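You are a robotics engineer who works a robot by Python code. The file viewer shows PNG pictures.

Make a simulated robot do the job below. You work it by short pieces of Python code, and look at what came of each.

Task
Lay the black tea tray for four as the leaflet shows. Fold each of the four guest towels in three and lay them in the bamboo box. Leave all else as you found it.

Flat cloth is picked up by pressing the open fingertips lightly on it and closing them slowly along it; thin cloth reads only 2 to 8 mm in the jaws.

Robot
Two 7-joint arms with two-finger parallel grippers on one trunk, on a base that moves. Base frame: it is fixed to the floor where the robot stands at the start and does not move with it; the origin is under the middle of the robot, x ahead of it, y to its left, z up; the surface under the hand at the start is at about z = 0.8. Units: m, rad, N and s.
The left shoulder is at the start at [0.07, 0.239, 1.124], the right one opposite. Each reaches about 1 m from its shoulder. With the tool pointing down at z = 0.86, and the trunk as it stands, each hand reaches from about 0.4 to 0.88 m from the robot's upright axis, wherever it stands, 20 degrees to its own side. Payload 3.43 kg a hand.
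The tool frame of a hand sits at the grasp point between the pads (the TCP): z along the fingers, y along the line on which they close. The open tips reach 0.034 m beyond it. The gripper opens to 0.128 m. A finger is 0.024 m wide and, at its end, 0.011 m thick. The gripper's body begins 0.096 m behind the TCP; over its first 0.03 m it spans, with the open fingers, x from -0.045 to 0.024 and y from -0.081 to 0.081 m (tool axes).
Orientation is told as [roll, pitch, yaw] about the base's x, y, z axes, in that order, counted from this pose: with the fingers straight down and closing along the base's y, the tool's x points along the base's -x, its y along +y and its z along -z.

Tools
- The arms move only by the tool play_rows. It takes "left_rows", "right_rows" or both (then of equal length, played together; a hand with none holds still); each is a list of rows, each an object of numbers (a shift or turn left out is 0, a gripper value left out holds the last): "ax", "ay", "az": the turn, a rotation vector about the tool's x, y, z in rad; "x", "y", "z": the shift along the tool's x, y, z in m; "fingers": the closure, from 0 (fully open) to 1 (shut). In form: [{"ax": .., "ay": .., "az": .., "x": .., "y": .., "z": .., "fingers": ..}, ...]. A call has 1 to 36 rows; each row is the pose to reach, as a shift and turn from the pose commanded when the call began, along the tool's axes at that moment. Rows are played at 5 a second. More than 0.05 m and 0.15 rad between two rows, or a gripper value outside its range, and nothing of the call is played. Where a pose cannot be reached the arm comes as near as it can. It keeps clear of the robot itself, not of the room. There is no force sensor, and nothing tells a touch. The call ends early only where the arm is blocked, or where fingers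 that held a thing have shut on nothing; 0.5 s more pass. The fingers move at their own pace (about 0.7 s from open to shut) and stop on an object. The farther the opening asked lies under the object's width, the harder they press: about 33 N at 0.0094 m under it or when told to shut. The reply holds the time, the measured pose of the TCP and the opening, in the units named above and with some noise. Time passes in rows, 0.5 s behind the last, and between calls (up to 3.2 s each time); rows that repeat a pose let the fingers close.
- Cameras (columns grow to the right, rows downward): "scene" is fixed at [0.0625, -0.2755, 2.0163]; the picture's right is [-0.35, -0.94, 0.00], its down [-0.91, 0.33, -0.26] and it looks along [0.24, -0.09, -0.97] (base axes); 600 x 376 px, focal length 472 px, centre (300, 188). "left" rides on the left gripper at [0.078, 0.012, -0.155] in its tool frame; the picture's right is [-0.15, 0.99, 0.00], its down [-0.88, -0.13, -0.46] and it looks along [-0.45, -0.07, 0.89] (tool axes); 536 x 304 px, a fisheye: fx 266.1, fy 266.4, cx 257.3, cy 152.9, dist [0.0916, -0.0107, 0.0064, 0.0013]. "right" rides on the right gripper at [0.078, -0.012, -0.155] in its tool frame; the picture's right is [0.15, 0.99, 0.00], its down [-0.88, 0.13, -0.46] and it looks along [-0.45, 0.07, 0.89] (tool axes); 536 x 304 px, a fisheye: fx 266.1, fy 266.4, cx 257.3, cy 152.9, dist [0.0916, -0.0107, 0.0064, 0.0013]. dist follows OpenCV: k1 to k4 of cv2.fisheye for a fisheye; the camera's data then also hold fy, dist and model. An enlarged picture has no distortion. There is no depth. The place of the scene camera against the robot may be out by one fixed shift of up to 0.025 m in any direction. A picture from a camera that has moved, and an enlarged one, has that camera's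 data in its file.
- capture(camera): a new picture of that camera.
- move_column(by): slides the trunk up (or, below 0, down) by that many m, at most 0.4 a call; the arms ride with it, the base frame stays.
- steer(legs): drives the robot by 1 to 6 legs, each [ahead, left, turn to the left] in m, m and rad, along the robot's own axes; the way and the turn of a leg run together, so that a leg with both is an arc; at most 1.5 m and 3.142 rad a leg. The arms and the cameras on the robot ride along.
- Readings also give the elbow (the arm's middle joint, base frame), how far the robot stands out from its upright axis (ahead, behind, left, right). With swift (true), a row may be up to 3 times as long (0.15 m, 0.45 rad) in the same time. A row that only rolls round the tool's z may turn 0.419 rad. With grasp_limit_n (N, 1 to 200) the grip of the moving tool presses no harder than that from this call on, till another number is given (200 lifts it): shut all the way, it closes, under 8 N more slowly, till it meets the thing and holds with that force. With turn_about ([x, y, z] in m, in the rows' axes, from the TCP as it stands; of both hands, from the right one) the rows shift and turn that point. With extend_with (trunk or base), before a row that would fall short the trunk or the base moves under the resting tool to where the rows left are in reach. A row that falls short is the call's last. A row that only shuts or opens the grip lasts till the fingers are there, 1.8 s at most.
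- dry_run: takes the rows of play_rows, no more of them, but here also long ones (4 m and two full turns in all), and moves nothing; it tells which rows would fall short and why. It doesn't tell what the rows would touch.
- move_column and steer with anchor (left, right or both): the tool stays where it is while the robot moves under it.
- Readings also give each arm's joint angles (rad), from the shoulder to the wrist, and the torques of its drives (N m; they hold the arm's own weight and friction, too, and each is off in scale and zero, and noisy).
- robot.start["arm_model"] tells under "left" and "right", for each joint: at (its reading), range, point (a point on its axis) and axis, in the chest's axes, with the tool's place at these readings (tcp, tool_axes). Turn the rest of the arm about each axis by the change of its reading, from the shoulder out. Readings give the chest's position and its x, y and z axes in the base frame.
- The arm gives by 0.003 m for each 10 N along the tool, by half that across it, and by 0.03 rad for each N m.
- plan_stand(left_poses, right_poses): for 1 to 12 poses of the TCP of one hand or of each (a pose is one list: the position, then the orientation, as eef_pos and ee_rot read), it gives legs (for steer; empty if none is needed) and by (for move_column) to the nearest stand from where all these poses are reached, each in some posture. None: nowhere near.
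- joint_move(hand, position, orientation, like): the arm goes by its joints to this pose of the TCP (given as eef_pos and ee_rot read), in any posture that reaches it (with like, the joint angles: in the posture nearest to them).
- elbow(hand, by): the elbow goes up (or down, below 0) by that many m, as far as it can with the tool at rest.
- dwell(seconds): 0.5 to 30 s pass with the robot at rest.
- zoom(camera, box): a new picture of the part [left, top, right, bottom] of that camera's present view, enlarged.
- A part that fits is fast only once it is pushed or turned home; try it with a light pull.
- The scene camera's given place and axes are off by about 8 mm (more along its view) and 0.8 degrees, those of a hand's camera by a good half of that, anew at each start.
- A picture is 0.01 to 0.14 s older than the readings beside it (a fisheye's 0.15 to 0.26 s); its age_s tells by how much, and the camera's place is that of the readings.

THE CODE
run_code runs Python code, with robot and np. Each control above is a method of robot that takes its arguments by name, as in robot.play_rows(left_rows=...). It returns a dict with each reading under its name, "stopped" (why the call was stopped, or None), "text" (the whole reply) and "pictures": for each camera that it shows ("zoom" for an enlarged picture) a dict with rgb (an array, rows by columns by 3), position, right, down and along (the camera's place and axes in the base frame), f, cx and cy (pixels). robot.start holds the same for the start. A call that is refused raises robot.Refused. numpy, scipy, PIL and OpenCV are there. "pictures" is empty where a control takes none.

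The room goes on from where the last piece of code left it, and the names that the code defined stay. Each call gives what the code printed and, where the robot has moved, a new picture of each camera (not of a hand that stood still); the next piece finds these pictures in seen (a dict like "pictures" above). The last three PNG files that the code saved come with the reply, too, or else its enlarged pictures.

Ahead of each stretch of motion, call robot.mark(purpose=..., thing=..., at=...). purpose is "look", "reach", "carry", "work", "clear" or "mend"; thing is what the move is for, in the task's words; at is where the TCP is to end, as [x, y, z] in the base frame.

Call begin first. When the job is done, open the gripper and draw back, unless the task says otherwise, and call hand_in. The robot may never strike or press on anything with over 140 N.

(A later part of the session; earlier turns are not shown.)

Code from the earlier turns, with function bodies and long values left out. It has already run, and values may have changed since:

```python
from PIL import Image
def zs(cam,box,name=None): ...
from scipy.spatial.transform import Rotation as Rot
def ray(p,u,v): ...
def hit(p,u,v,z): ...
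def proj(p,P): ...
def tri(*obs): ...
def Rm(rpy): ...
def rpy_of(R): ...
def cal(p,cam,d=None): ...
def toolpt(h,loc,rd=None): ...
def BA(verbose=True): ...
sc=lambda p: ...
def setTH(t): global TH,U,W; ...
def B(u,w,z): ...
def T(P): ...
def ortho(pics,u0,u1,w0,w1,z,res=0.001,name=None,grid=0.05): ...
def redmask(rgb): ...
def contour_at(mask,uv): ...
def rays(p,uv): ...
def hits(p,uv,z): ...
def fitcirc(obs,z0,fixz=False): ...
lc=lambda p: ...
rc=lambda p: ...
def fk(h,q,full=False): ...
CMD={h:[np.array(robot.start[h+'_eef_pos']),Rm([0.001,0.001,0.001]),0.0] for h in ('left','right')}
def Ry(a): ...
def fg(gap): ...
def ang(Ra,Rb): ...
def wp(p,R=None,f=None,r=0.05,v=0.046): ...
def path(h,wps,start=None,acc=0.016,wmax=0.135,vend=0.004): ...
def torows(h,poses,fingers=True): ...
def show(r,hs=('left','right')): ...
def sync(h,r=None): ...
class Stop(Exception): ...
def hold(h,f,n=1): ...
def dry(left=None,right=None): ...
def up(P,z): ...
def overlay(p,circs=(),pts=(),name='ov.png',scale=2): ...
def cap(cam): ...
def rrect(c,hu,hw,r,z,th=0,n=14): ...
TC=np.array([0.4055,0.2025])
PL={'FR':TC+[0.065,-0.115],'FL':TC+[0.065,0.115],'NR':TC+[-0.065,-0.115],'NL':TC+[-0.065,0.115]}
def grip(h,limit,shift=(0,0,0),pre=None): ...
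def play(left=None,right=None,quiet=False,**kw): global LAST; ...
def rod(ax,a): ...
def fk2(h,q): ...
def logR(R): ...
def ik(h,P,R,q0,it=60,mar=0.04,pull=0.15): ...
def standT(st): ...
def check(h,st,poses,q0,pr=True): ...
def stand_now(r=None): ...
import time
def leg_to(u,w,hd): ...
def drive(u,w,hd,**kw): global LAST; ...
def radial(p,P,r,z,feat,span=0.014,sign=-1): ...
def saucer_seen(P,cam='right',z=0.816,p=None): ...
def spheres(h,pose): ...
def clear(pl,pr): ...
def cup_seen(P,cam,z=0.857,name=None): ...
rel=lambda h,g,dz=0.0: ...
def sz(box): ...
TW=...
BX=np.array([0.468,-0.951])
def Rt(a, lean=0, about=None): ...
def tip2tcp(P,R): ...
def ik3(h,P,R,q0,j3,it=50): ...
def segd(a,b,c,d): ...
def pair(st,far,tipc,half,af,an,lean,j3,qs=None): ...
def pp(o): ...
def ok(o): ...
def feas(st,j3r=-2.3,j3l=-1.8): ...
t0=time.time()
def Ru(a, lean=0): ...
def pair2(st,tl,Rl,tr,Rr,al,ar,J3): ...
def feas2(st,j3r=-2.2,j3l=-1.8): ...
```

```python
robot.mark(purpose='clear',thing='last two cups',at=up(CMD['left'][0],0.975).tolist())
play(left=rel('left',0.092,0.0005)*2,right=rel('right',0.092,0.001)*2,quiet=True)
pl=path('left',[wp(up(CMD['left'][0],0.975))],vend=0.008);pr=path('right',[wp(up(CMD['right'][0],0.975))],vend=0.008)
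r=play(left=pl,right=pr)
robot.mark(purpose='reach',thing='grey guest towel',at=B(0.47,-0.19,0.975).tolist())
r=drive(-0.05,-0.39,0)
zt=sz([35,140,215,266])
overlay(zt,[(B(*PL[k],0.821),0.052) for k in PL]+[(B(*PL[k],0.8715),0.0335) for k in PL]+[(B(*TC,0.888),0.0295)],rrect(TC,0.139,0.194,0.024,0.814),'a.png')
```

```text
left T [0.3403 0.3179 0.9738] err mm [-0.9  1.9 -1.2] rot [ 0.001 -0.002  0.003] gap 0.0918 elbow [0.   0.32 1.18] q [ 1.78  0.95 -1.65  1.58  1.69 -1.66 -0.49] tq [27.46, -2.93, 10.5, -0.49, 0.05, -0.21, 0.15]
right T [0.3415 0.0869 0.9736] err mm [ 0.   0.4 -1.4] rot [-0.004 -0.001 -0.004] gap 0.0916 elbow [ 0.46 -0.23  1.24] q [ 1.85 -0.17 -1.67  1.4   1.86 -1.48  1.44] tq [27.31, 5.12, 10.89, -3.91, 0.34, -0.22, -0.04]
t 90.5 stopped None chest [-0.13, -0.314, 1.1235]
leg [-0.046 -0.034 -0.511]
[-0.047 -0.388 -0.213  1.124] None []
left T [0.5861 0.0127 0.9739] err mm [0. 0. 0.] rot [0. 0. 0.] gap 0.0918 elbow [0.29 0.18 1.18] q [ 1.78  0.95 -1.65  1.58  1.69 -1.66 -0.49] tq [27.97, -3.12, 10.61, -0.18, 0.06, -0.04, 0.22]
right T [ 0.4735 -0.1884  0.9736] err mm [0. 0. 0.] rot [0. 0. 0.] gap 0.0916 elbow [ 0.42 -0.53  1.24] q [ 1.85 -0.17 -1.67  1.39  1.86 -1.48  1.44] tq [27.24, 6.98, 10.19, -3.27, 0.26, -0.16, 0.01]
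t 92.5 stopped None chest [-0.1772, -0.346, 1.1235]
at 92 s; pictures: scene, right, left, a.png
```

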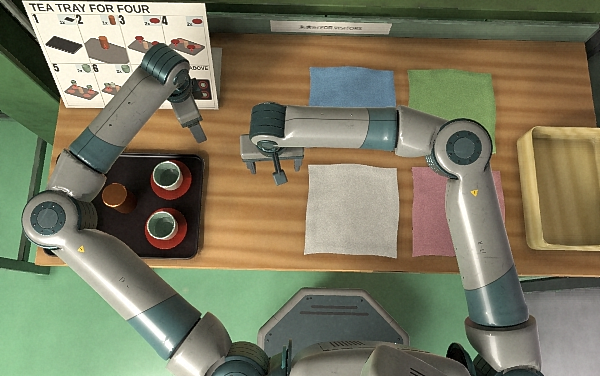

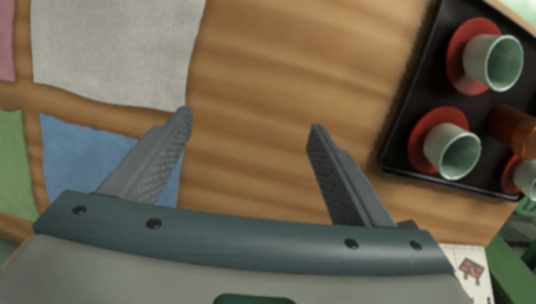

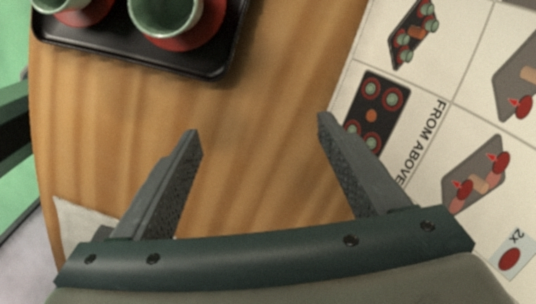

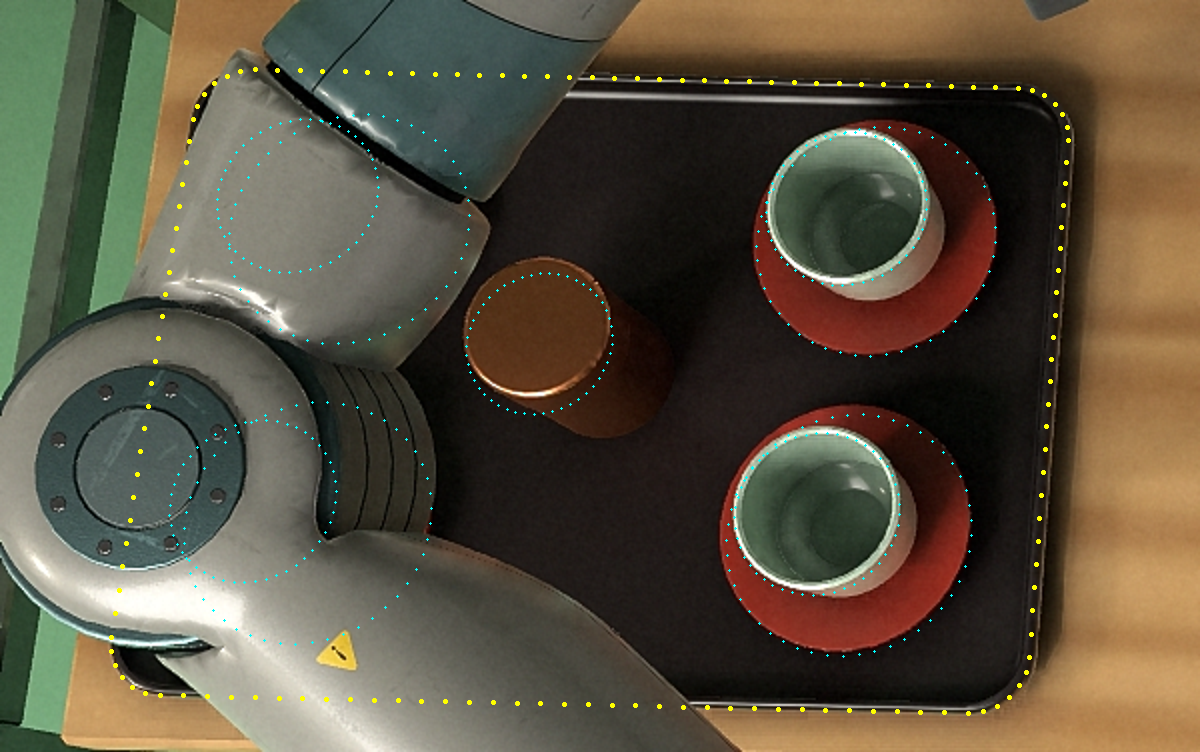

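```python
def tipP(u,w,z,R): return B(u,w,z)-0.034*R[:,2]
u0,w0=TW['grey'];HW=0.075
RL,RR=Ru(-90),Ru(90)
tl=tipP(u0-0.04,w0+HW,0.7998,RL);tr=tipP(u0-0.04,w0-HW,0.7998,RR)
pl=path('left',[wp(up(tl,0.91),RL,fg(0.052),r=0.045),wp(tl,v=0.02)],vend=0.002)
pr=path('right',[wp(up(tr,0.91),RR,fg(0.052),r=0.045),wp(tr,v=0.02)],vend=0.002)
print(len(pl),len(pr),clear(pl,pr))
rr=dry(left=pl,right=pr)
print([round(float(np.linalg.norm((pl[min(i,len(pl)-1)][0]-pr[min(i,len(pr)-1)][0])[:2])),2) for i in range(max(len(pl),len(pr)))])
```

```text
15 18 -0.024
every row is in reach
[0.22, 0.21, 0.19, 0.18, 0.16, 0.14, 0.13, 0.11, 0.11, 0.11, 0.12, 0.13, 0.13, 0.14, 0.15, 0.15, 0.15, 0.15]
at 92 s; pictures: scene
```

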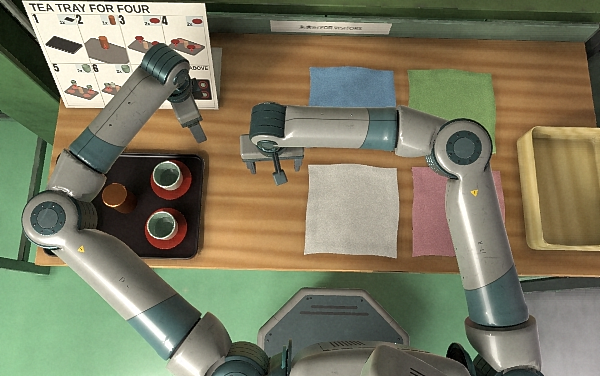

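```python
pl=hold('left',CMD['left'][2],3)+pl
print(clear(pl,pr))
if clear(pl,pr)>0.015:
    robot.mark(purpose='reach',thing='grey guest towel, at its first third',at=tr.tolist())
    r=play(left=pl,right=pr)
    a=robot.zoom(camera='left',box=[130,0,400,230]);b=robot.zoom(camera='right',box=[130,0,400,230])
```

```text
0.03
left T [ 0.3675 -0.3144  0.8373] err mm [-0.5 -1.4  3.5] rot [ 0.001 -0.006 -0.002] gap 0.0524 elbow [0.42 0.01 1.12] q [ 1.57  0.47 -1.74  2.3   1.45 -1.45  0.26] tq [23.09, -0.25, 5.26, 0.55, 0.3, 0.31, 0.14]
right T [ 0.3679 -0.4646  0.8374] err mm [-0.1 -1.6  3.6] rot [ 0.002 -0.003  0.   ] gap 0.0515 elbow [ 0.42 -0.79  1.14] q [ 1.61  0.47 -1.78  2.3   1.46 -1.4   0.26] tq [19.0, -1.23, 6.09, -0.19, 0.2, 0.08, -0.05]
t 96.5 stopped None chest [-0.18, -0.3483, 1.1248]
at 97 s; pictures: scene, right, left, 149_zoom.png, 150_zoom.png
```

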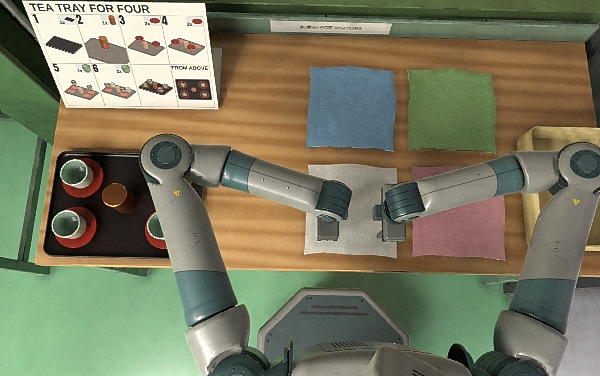

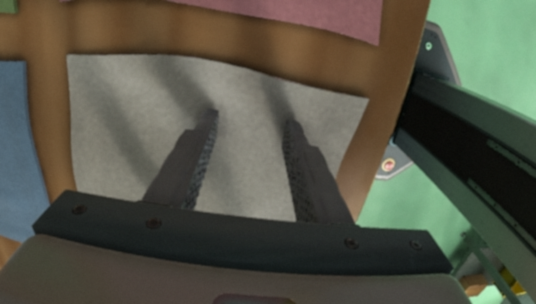

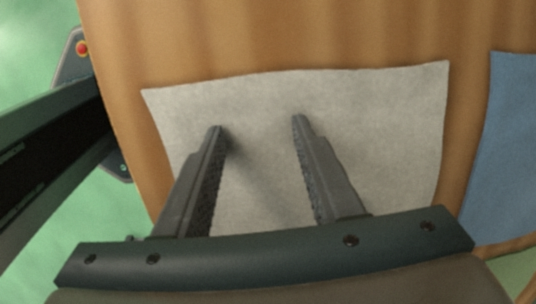

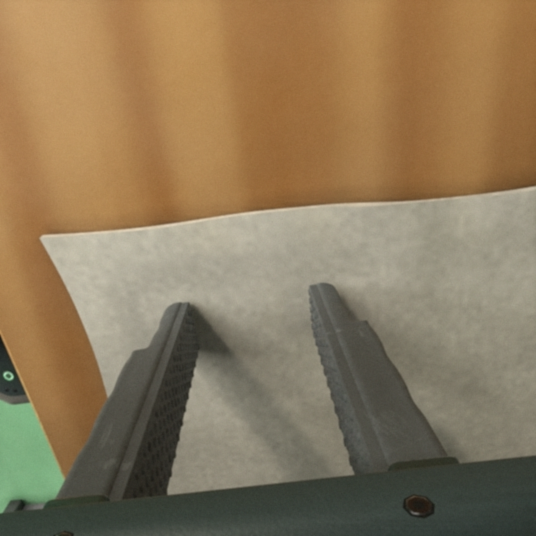

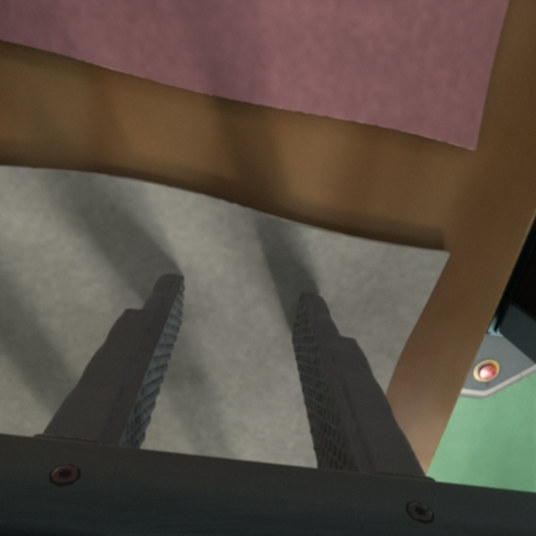

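```python
def closing(h,g0,dz=0.0,step=0.006,shift=None):
    gs=list(np.arange(g0-step,0.006,-step))+[0.0];p=CMD[h][0]+[0,0,dz];n=len(gs)
    return [(p+(0 if shift is None else np.array(shift)*(g0-max(g,0.005))/2),CMD[h][1],fg(g)) for g in gs]
robot.mark(purpose='work',thing='grey guest towel: pinch the first crease',at=CMD['right'][0].tolist())
r=play(left=closing('left',0.052,0.0015),right=closing('right',0.052,0.0015),grasp_limit_n=25)
a=robot.zoom(camera='left',box=[130,0,400,230]);b=robot.zoom(camera='right',box=[130,0,400,230])
```

```text
left T [ 0.3674 -0.3149  0.8375] err mm [-0.6 -1.9  2.2] rot [ 0.002 -0.001 -0.004] gap 0.0045 elbow [0.42 0.01 1.12] q [ 1.57  0.47 -1.74  2.29  1.46 -1.45  0.26] tq [23.77, 0.57, 6.41, 0.04, -0.41, -0.08, 0.09]
right T [ 0.3675 -0.4641  0.8376] err mm [-0.5 -1.1  2.3] rot [ 0.004 -0.004  0.001] gap 0.0101 elbow [ 0.42 -0.79  1.14] q [ 1.61  0.47 -1.78  2.3   1.46 -1.4   0.26] tq [20.38, -0.77, 6.92, 0.29, 0.2, -0.1, -0.02]
t 103.9 stopped None chest [-0.1798, -0.3483, 1.1243]
at 104 s; pictures: scene, right, left, 153_zoom.png, 154_zoom.png
```

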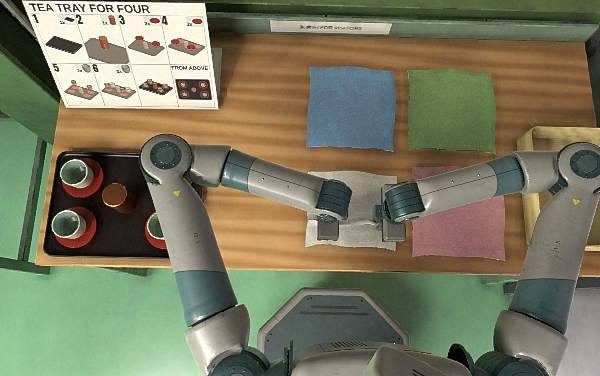

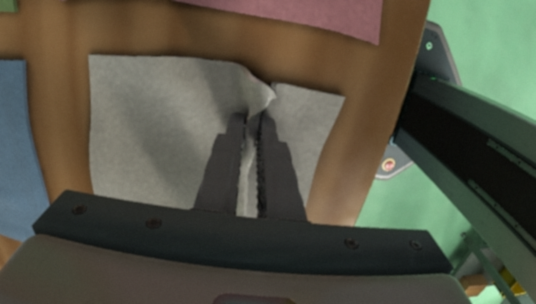

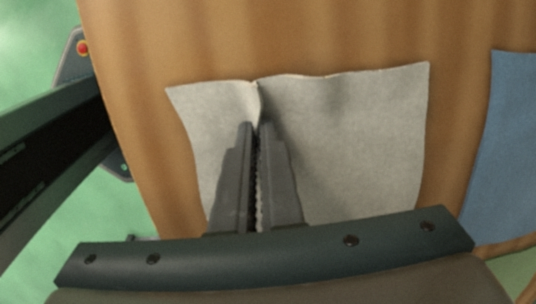

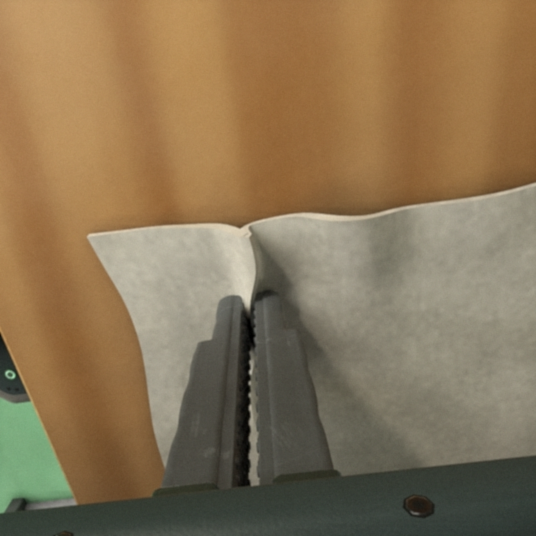

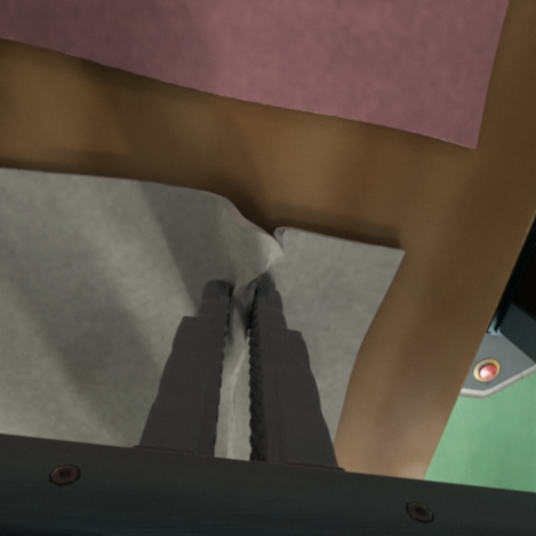

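```python
Lp=cap('left');Rp=cap('right');zg_=sz([295,155,410,265])
o1=ortho([zg_],0.25,0.57,-0.55,-0.23,0.802,0.0005,'a.png',0.02)
for p,uvs in ((Lp,[(165,87),(429,62)]),(Rp,[(345,96),(90,55)])):
    print([T(hit(p,*uv,0.802)).round(4) for uv in uvs])
```

```text
[array([ 0.3051, -0.2678,  0.802 ]), array([ 0.507 , -0.2733,  0.802 ])]
[array([ 0.3018, -0.5002,  0.802 ]), array([ 0.4997, -0.5075,  0.802 ])]
at 104 s; pictures: a.png
```

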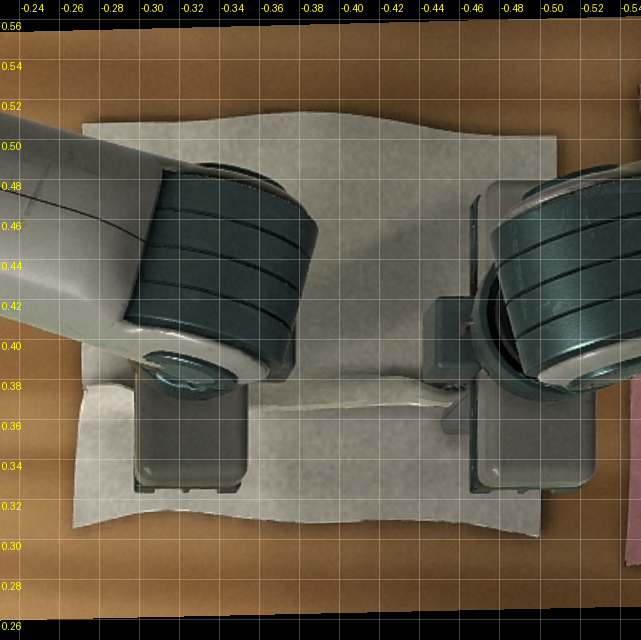

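```python
def fold_rows(h,a,d,reach=0.118,peak=0.064,zend=0.820,lean=35,n=14):
    t0=T(CMD[h][0]+0.034*CMD[h][1][:,2]);out=[]
    for i in range(1,n+1):
        t=i/n;t=0.5*t+0.5*(3*t*t-2*t**3)
        x=reach*t;z=0.803+(zend-0.803)*t+(peak-(zend-0.803)*0.55)*np.sin(np.pi*t**1.15)**1.15
        ln=lean*np.clip((t-0.3)/0.7,0,1)**1.2;R=Ru(a,d*ln)
        out.append((tipP(t0[0]+d*x,t0[1],z,R),R,1.0))
    return out
pl=fold_rows('left',-90,1);pr=fold_rows('right',90,1)
for p,R,f in pl: print(T(p+0.034*R[:,2]))
rr=dry(left=pl,right=pr)
if 'every row' in rr['text']:
    robot.mark(purpose='work',thing='grey guest towel: fold in three',at=pr[-1][0].tolist())
    r=play(left=pl,right=pr)
    a=robot.zoom(camera='left',box=[130,0,400,230]);b=robot.zoom(camera='right',box=[130,0,400,230]);zg_=sz([295,155,410,265])
```

```text
[ 0.3731 -0.313   0.8069]
[ 0.3797 -0.313   0.8142]
[ 0.3876 -0.313   0.8242]
[ 0.3966 -0.313   0.8361]
[ 0.4063 -0.313   0.8483]
[ 0.4165 -0.313   0.8587]
[ 0.427  -0.313   0.8654]
[ 0.4375 -0.313   0.8671]
[ 0.4477 -0.313   0.8634]
[ 0.4574 -0.313   0.8555]
[ 0.4664 -0.313   0.8451]
[ 0.4743 -0.313   0.8345]
[ 0.4809 -0.313   0.8256]
[ 0.486 -0.313  0.82 ]
every row is in reach
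left T [ 0.5053 -0.3139  0.8473] err mm [-0.2 -0.9 -0.6] rot [-0.001 -0.002  0.   ] gap 0.0042 elbow [ 0.44 -0.04  1.09] q [ 1.49  0.32 -1.66  1.35  2.04 -1.76 -0.52] tq [32.37, 1.48, 9.45, 0.3, 0.5, -0.52, 0.17]
right T [ 0.5059 -0.4637  0.8475] err mm [ 0.4 -0.7 -0.4] rot [ 0.004 -0.004 -0.001] gap 0.0048 elbow [ 0.44 -0.73  1.1 ] q [ 1.52  0.32 -1.7   1.35  2.07 -1.73 -0.54] tq [30.24, 0.0, 10.63, -0.83, 0.6, -0.43, -0.02]
t 108.1 stopped None chest [-0.1776, -0.3491, 1.1234]
at 108 s; pictures: scene, right, left, 161_zoom.png, 162_zoom.png, 163_zoom.png
```

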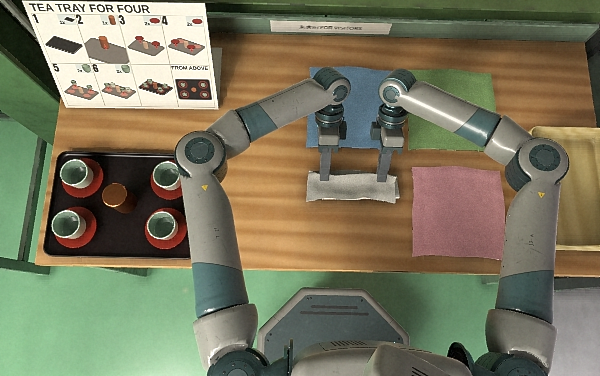

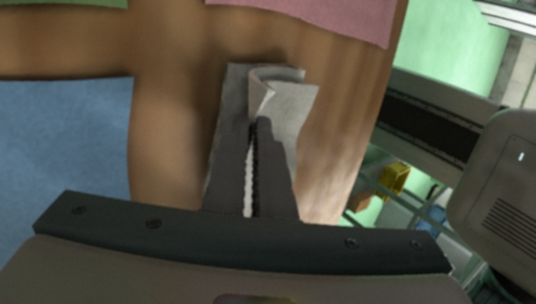

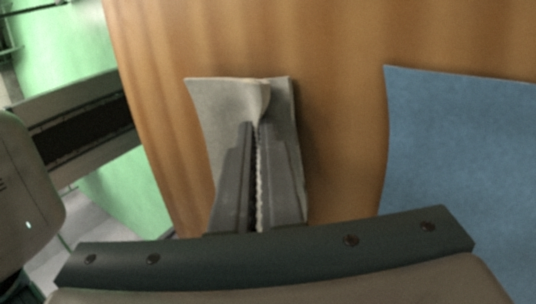

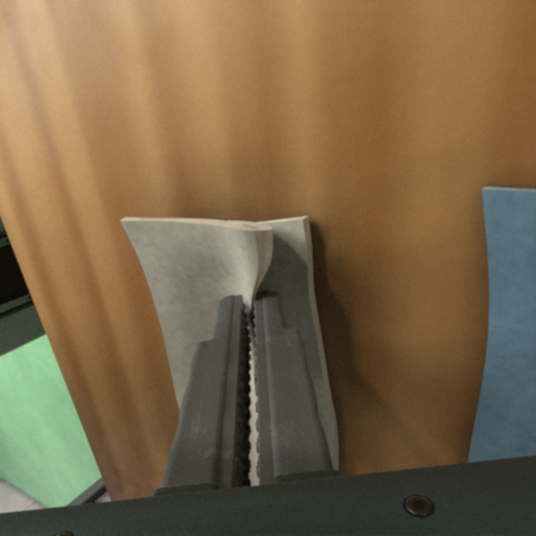

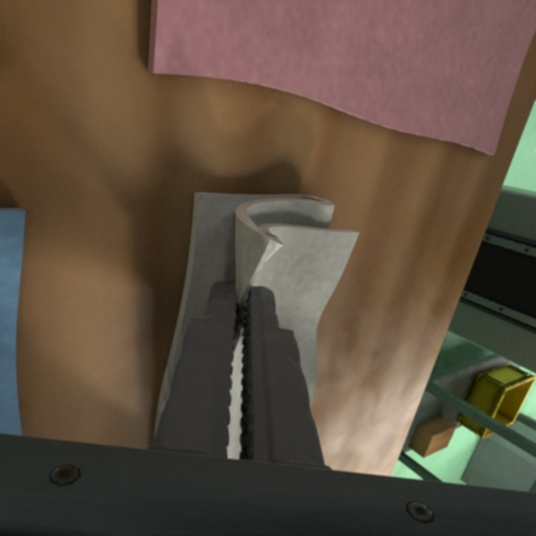

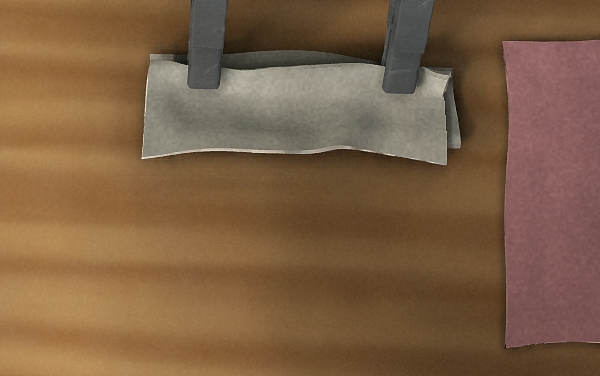

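```python
o1=ortho([zg_],0.38,0.57,-0.55,-0.23,0.805,0.0004,'a.png',0.02)
print('far edge',T(hit(zg_,150,54,0.803)),T(hit(zg_,452,68,0.803)),T(hit(zg_,310,50,0.803)))
print('crease2',T(hit(zg_,461,148,0.806)),'A edge',T(hit(zg_,447,165,0.812)),T(hit(zg_,141,159,0.812)),T(hit(zg_,280,153,0.812)))
print('apex',T(hit(zg_,300,66,0.83)),T(hit(zg_,165,62,0.83)))
```

```text
far edge [ 0.5103 -0.272   0.803 ] [ 0.5047 -0.509   0.803 ] [ 0.5167 -0.3976  0.803 ]
crease2 [ 0.4396 -0.5133  0.806 ] A edge [ 0.4245 -0.5008  0.812 ] [ 0.4237 -0.2662  0.812 ] [ 0.4309 -0.3727  0.812 ]
apex [ 0.4955 -0.3863  0.83  ] [ 0.4961 -0.2829  0.83  ]
at 108 s; pictures: a.png
```

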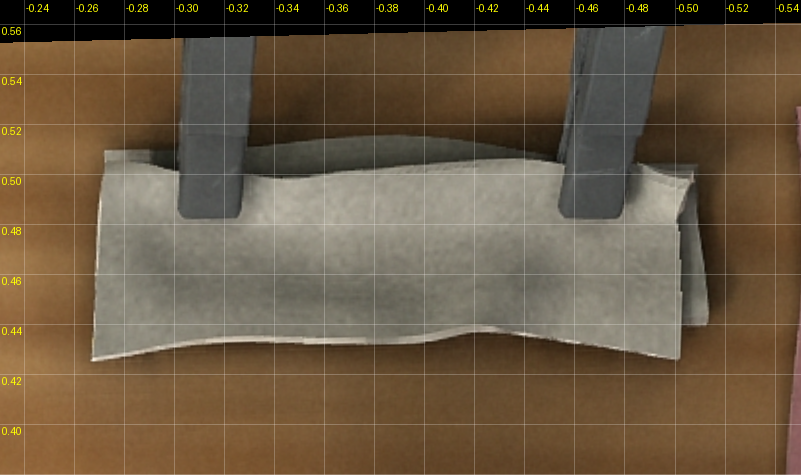

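```python
def release_fold(h,d,lean=35,g=0.026):
    p,R,_=CMD[h];l=np.radians(lean);s=(g-0.004)/2
    p1=p+B(-d*s*np.cos(l)*0.6,0,s*np.sin(l))
    return [(p+(p1-p)*0.6,R,fg(g)),(p1,R,fg(g))]
def after_fold(h,d,pos,R,f):
    rows=release_fold(h,d);p=rows[-1][0]
    return rows+path(h,[wp(p+B(d*0.035,0,0.022),r=0.02,v=0.016),wp(p+B(d*0.04,0,0.06),r=0.03),wp(pos,R,f)],start=rows[-1])
hl=tipP(0.468,w0+0.115,0.87,Ry(0));hr=tipP(0.468,w0-0.115,0.87,Ry(0))
def spread(h,d,pos,R,f,side):
    rows=release_fold(h,d);p=rows[-1][0]
    return rows+path(h,[wp(p+B(d*0.035,0,0.022),r=0.02,v=0.016),wp(p+B(d*0.04,side*0.035,0.065),r=0.03),wp(pos,R,f)],start=rows[-1])
pl=spread('left',1,hl,Ry(0),fg(0.05),1);pr=spread('right',1,hr,Ry(0),fg(0.05),-1)
print(len(pl),clear(pl,pr));rr=dry(left=pl,right=pr)
if 'every row' in rr['text'] and clear(pl,pr)>0.01:
    robot.mark(purpose='clear',thing='grey guest towel: let go of the crease, come round to its ends',at=hr.tolist())
    r=play(left=pl,right=pr)
    a=robot.zoom(camera='left',box=[60,0,400,230]);b=robot.zoom(camera='right',box=[130,0,470,230]);zg_=sz([295,155,410,227])
```

```text
21 0.03
every row is in reach
left T [ 0.468  -0.274   0.9039] err mm [-0.  -1.  -0.1] rot [ 0.005 -0.002  0.001] gap 0.0493 elbow [0.39 0.04 1.24] q [ 1.91  0.53 -1.96  2.05  1.74 -1.26  1.44] tq [27.04, -0.33, 9.43, -1.56, 0.1, -0.1, 0.18]
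right T [ 0.4686 -0.504   0.903 ] err mm [ 0.6 -1.  -1. ] rot [ 0.005 -0.002 -0.004] gap 0.0487 elbow [ 0.39 -0.82  1.23] q [ 1.88  0.54 -1.92  2.05  1.73 -1.28  1.44] tq [24.96, -2.16, 10.29, -2.49, 0.36, -0.15, -0.04]
t 113.0 stopped None chest [-0.1785, -0.3489, 1.1235]
at 113 s; pictures: scene, right, left, 167_zoom.png, 168_zoom.png, 169_zoom.png
```

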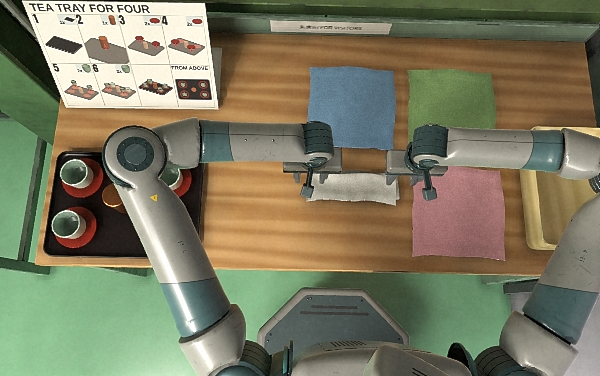

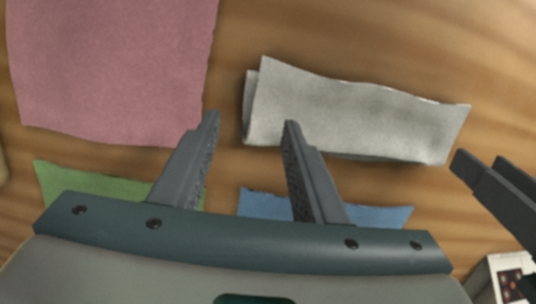

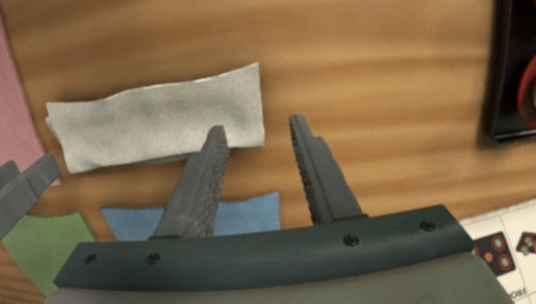

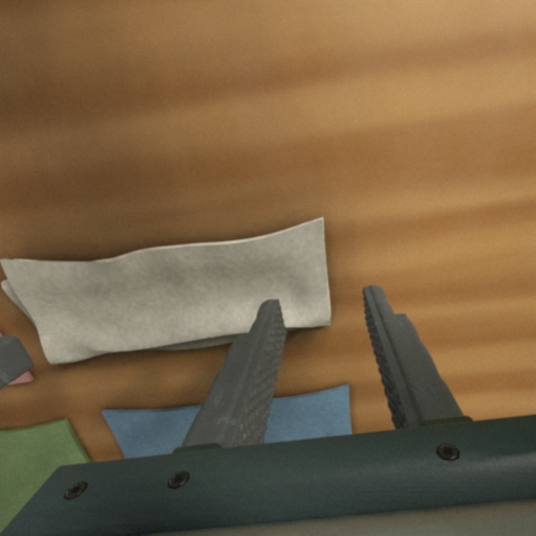

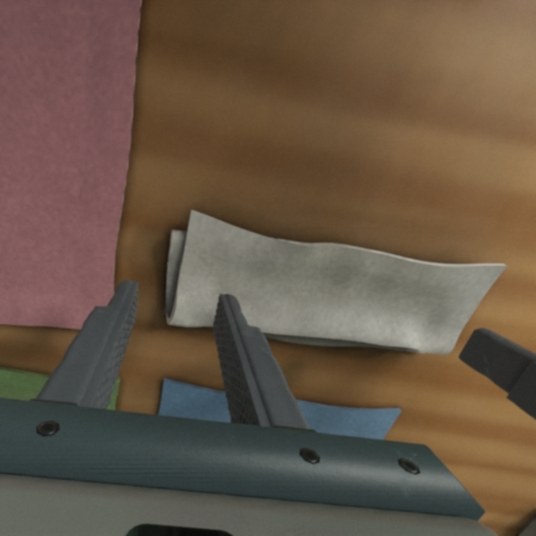

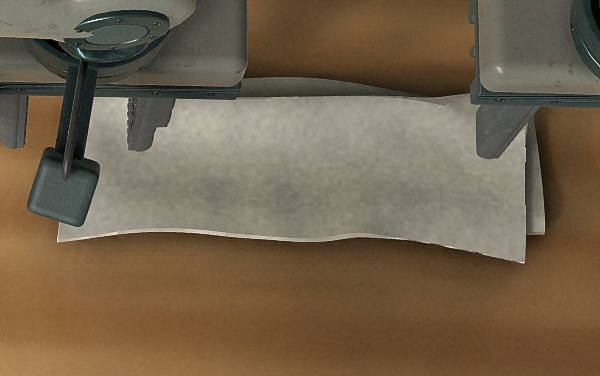

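```python
A_=lc(a['pictures']['zoom']);B_=rc(b['pictures']['zoom'])
for nm,obs in (('A near-left',[(A_,323,217),(B_,505,264),(zg_,57,241)]),('A near-right',[(A_,1,259),(B_,191,210),(zg_,525,263)]),('crease2 right',[(A_,2,282),(B_,172,230),(zg_,545,234)]),('apex left',[(A_,330,325),(B_,447,353)]),('apex right',[(A_,50,363),(B_,170,325)])):
    X,e=tri(*obs);print(nm,T(X),e)
o1=ortho([A_],0.38,0.57,-0.55,-0.23,0.81,0.0005,'a.png',0.02);o1=ortho([B_],0.38,0.57,-0.57,-0.25,0.81,0.0005,'b.png',0.02)
c=robot.zoom(camera='right',box=[220,40,320,160])
Image.fromarray(c['pictures']['zoom']['rgb']).save('c.png')
```

```text
A near-left [ 0.422  -0.2665  0.8205] [0.0009, 0.0001, 0.0009]
A near-right [ 0.418  -0.5009  0.8162] [0.0003, 0.0006, 0.0009]
crease2 right [ 0.4339 -0.512   0.814 ] [0.0007, 0.0008, 0.0011]
apex left [ 0.4994 -0.2727  0.8227] [0.001, 0.001]
apex right [ 0.5039 -0.5052  0.8219] [0.0009, 0.0009]
at 113 s; pictures: a.png, b.png, c.png
```

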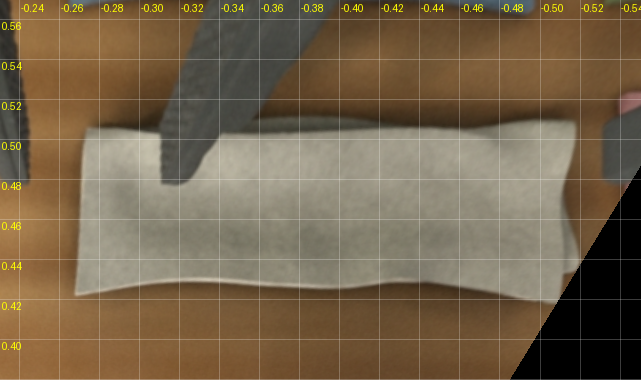

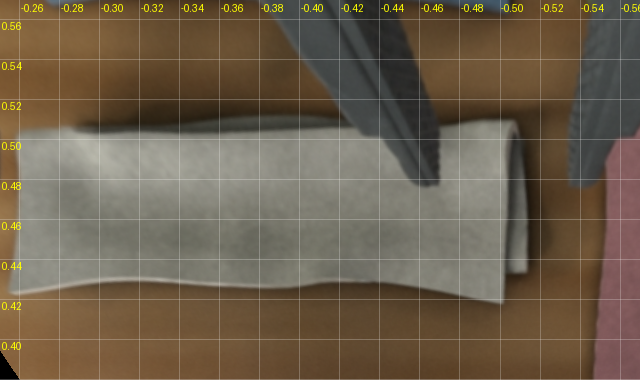

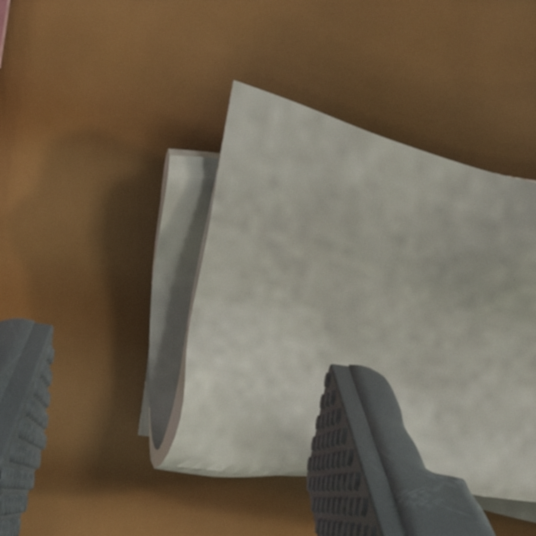

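```python
def end_pose(h,u,w_in,z_in,g,lean,a=0):
    s=1 if h=='left' else -1
    R=Rot.from_euler('z',np.radians(a)).as_matrix()@Rt(0,s*lean)
    return (B(u,w_in,z_in)-R@np.array([0,-s*g/2,0.034]),R,fg(g))
EP={'left':(0.466,-0.310,0.050),'right':(0.467,-0.467,0.053)}
ZI=0.8068
P={h:end_pose(h,EP[h][0],EP[h][1],ZI,EP[h][2],9) for h in EP}
for h in P:
    s=1 if h=='left' else -1;p,R,f=P[h];g=EP[h][2]
    print(h,'outer pad corner',T(p+R@[0,s*g/2,0.034]),'outer corner',T(p+R@[0,s*(g/2+0.011),0.034]),'body',T(p+R@[0,0,-0.1]))
pl,pr=[path(h,[wp(P[h][0]+[0,0,0.035],P[h][1],P[h][2],r=0.02,v=0.03),wp(P[h][0],v=0.012)],vend=0.002) for h in ('left','right')]
print(len(pl),clear(pl,pr));rr=dry(left=pl,right=pr)
if 'every row' in rr['text'] and clear(pl,pr)>0.01:
    robot.mark(purpose='reach',thing='folded grey guest towel, at both ends',at=P['right'][0].tolist())
    r=play(left=pl,right=pr)
    a=robot.zoom(camera='left',box=[170,40,340,190]);b=robot.zoom(camera='right',box=[170,40,340,190])
```

```text
left outer pad corner [ 0.466  -0.2606  0.799 ] outer corner [ 0.466  -0.2498  0.7973] body [ 0.466  -0.2643  0.9352]
right outer pad corner [ 0.467  -0.5193  0.7985] outer corner [ 0.467  -0.5302  0.7968] body [ 0.467  -0.5141  0.935 ]
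7 0.056
every row is in reach
left T [ 0.4656 -0.281   0.8391] err mm [-0.4 -1.   2.6] rot [ 0.001 -0.003  0.001] gap 0.0493 elbow [0.39 0.07 1.18] q [ 1.77  0.6  -1.98  2.07  1.59 -1.08  1.43] tq [24.36, -0.87, 6.8, 0.0, 0.11, -0.16, 0.15]
right T [ 0.4672 -0.4991  0.8396] err mm [ 0.2 -0.6  3.4] rot [ 0.002 -0.006 -0.002] gap 0.0518 elbow [ 0.39 -0.85  1.17] q [ 1.74  0.61 -1.93  2.07  1.58 -1.11  1.43] tq [19.42, -2.21, 6.6, -0.53, 0.31, -0.13, -0.02]
t 114.8 stopped None chest [-0.1797, -0.3483, 1.1243]
at 115 s; pictures: scene, right, left, 174_zoom.png, 175_zoom.png
```

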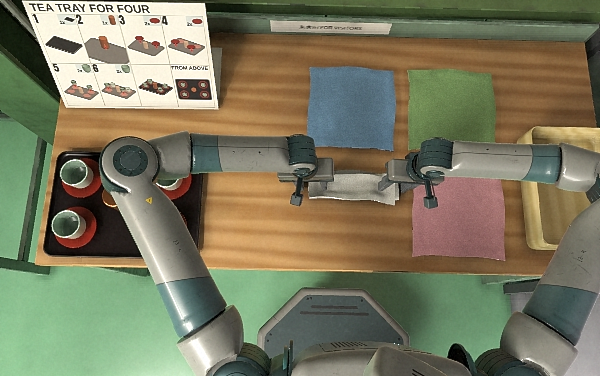

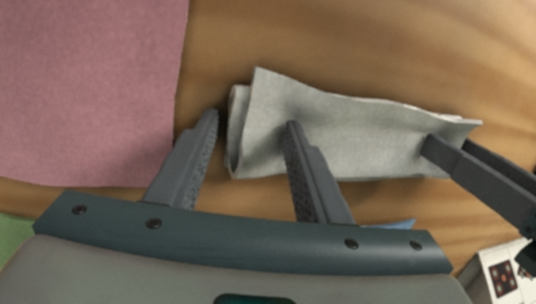

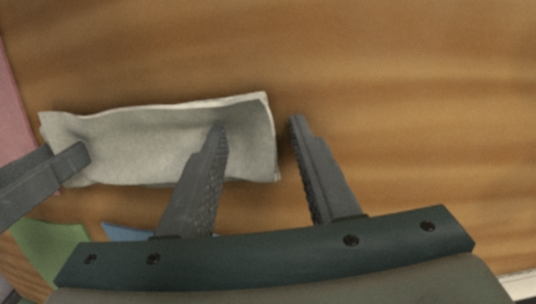

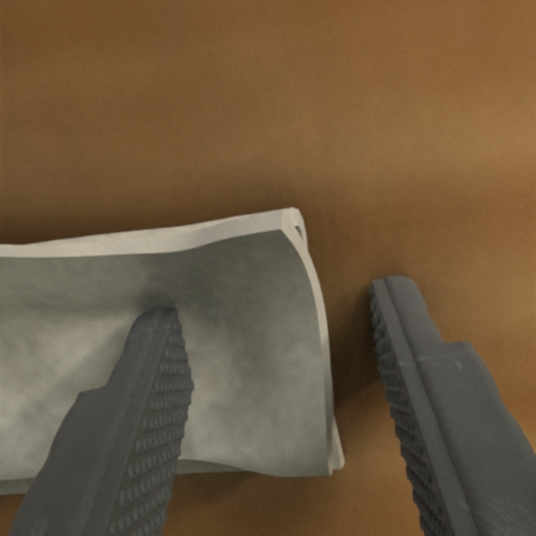

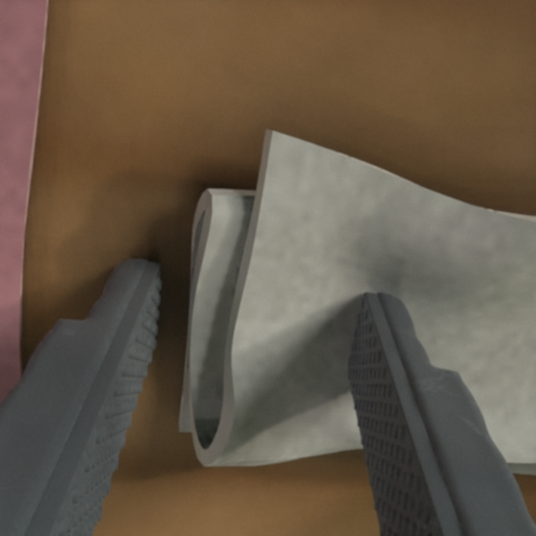

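```python
def gather(h,u,w_in,g0,zi=0.8068,gend=0.016,step=0.004):
    out=[]
    for g in np.linspace(g0,gend,int(np.ceil((g0-gend)/step))+1)[1:]:
        ln=np.clip(np.degrees(np.arcsin(0.0085/(g+0.011))),9,15);out.append(end_pose(h,u,w_in,zi,g,ln))
    out.append((out[-1][0],out[-1][1],1.0));return out
pl=gather('left',*EP['left']);pr=gather('right',*EP['right'])
robot.mark(purpose='work',thing='folded grey guest towel: grip all layers at both ends',at=pr[-1][0].tolist())
r=play(left=pl,right=pr,grasp_limit_n=25)
a=robot.zoom(camera='left',box=[170,40,340,190]);b=robot.zoom(camera='right',box=[170,40,340,190])
```

```text
left T [ 0.4661 -0.2945  0.8413] err mm [ 0.1 -1.   3.7] rot [-0.002  0.001 -0.002] gap 0.0098 elbow [0.38 0.08 1.18] q [ 1.75  0.63 -1.96  2.08  1.6  -1.    1.4 ] tq [23.95, -1.13, 5.11, -0.14, -0.24, -0.61, 0.25]
right T [ 0.4671 -0.4839  0.8397] err mm [ 0.1 -0.4  2.1] rot [ 0.004 -0.009  0.002] gap 0.014 elbow [ 0.38 -0.86  1.16] q [ 1.71  0.64 -1.92  2.08  1.58 -1.02  1.4 ] tq [21.37, -1.52, 8.0, -0.5, 0.26, -0.21, -0.03]
t 118.4 stopped None chest [-0.1798, -0.3484, 1.1234]
at 119 s; pictures: scene, right, left, 178_zoom.png, 179_zoom.png
```

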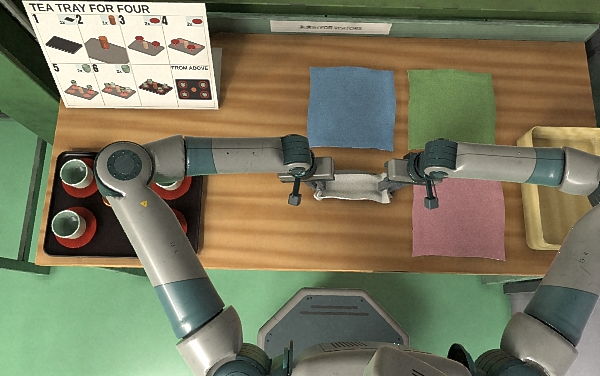

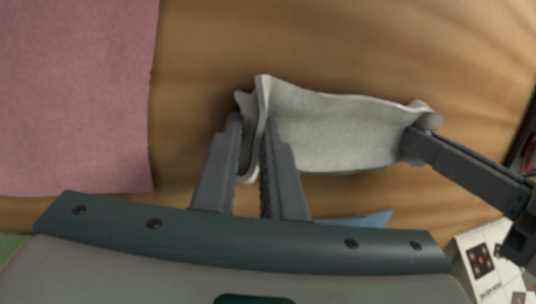

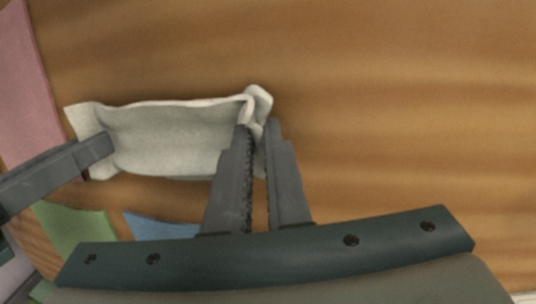

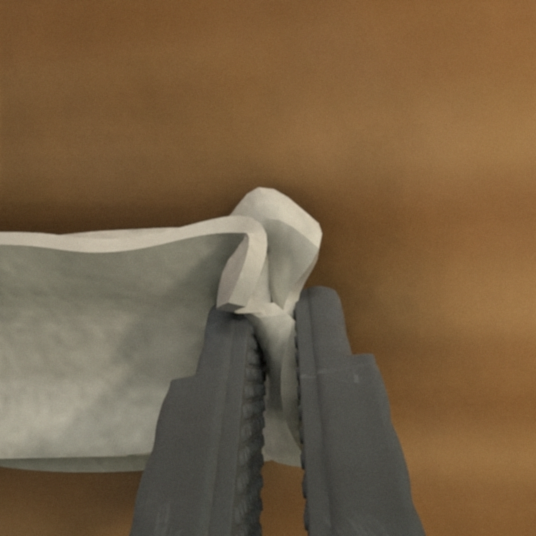

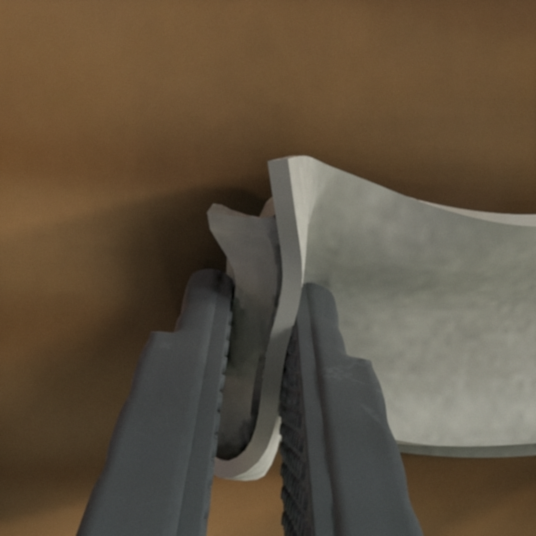

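```python
robot.mark(purpose='carry',thing='folded grey guest towel to the bamboo box',at=(CMD['right'][0]+[0,0,0.04]).tolist())
pl,pr=[path(h,[wp(CMD[h][0]+[0,0,0.04],v=0.012)],vend=0.004) for h in ('left','right')]
r=play(left=pl,right=pr)
a=robot.zoom(camera='left',box=[40,30,340,230]);b=robot.zoom(camera='right',box=[170,30,470,230]);zg_=sz([295,155,410,227])
```

```text
left T [ 0.4659 -0.2944  0.8774] err mm [-0.1 -0.9 -0.2] rot [ 0.001  0.002 -0.004] gap 0.0081 elbow [0.38 0.08 1.2 ] q [ 1.8   0.64 -1.92  2.09  1.68 -1.04  1.38] tq [27.71, -0.07, 9.88, -0.07, 0.16, -0.13, 0.25]
right T [ 0.467  -0.4844  0.8764] err mm [-0.  -0.9 -1.2] rot [ 0.    -0.003  0.   ] gap 0.0126 elbow [ 0.38 -0.86  1.18] q [ 1.76  0.65 -1.87  2.09  1.66 -1.08  1.39] tq [24.97, -1.37, 10.56, -1.63, 0.34, -0.13, -0.05]
t 119.8 stopped None chest [-0.1787, -0.3487, 1.1233]
at 120 s; pictures: scene, right, left, 182_zoom.png, 183_zoom.png, 184_zoom.png
```

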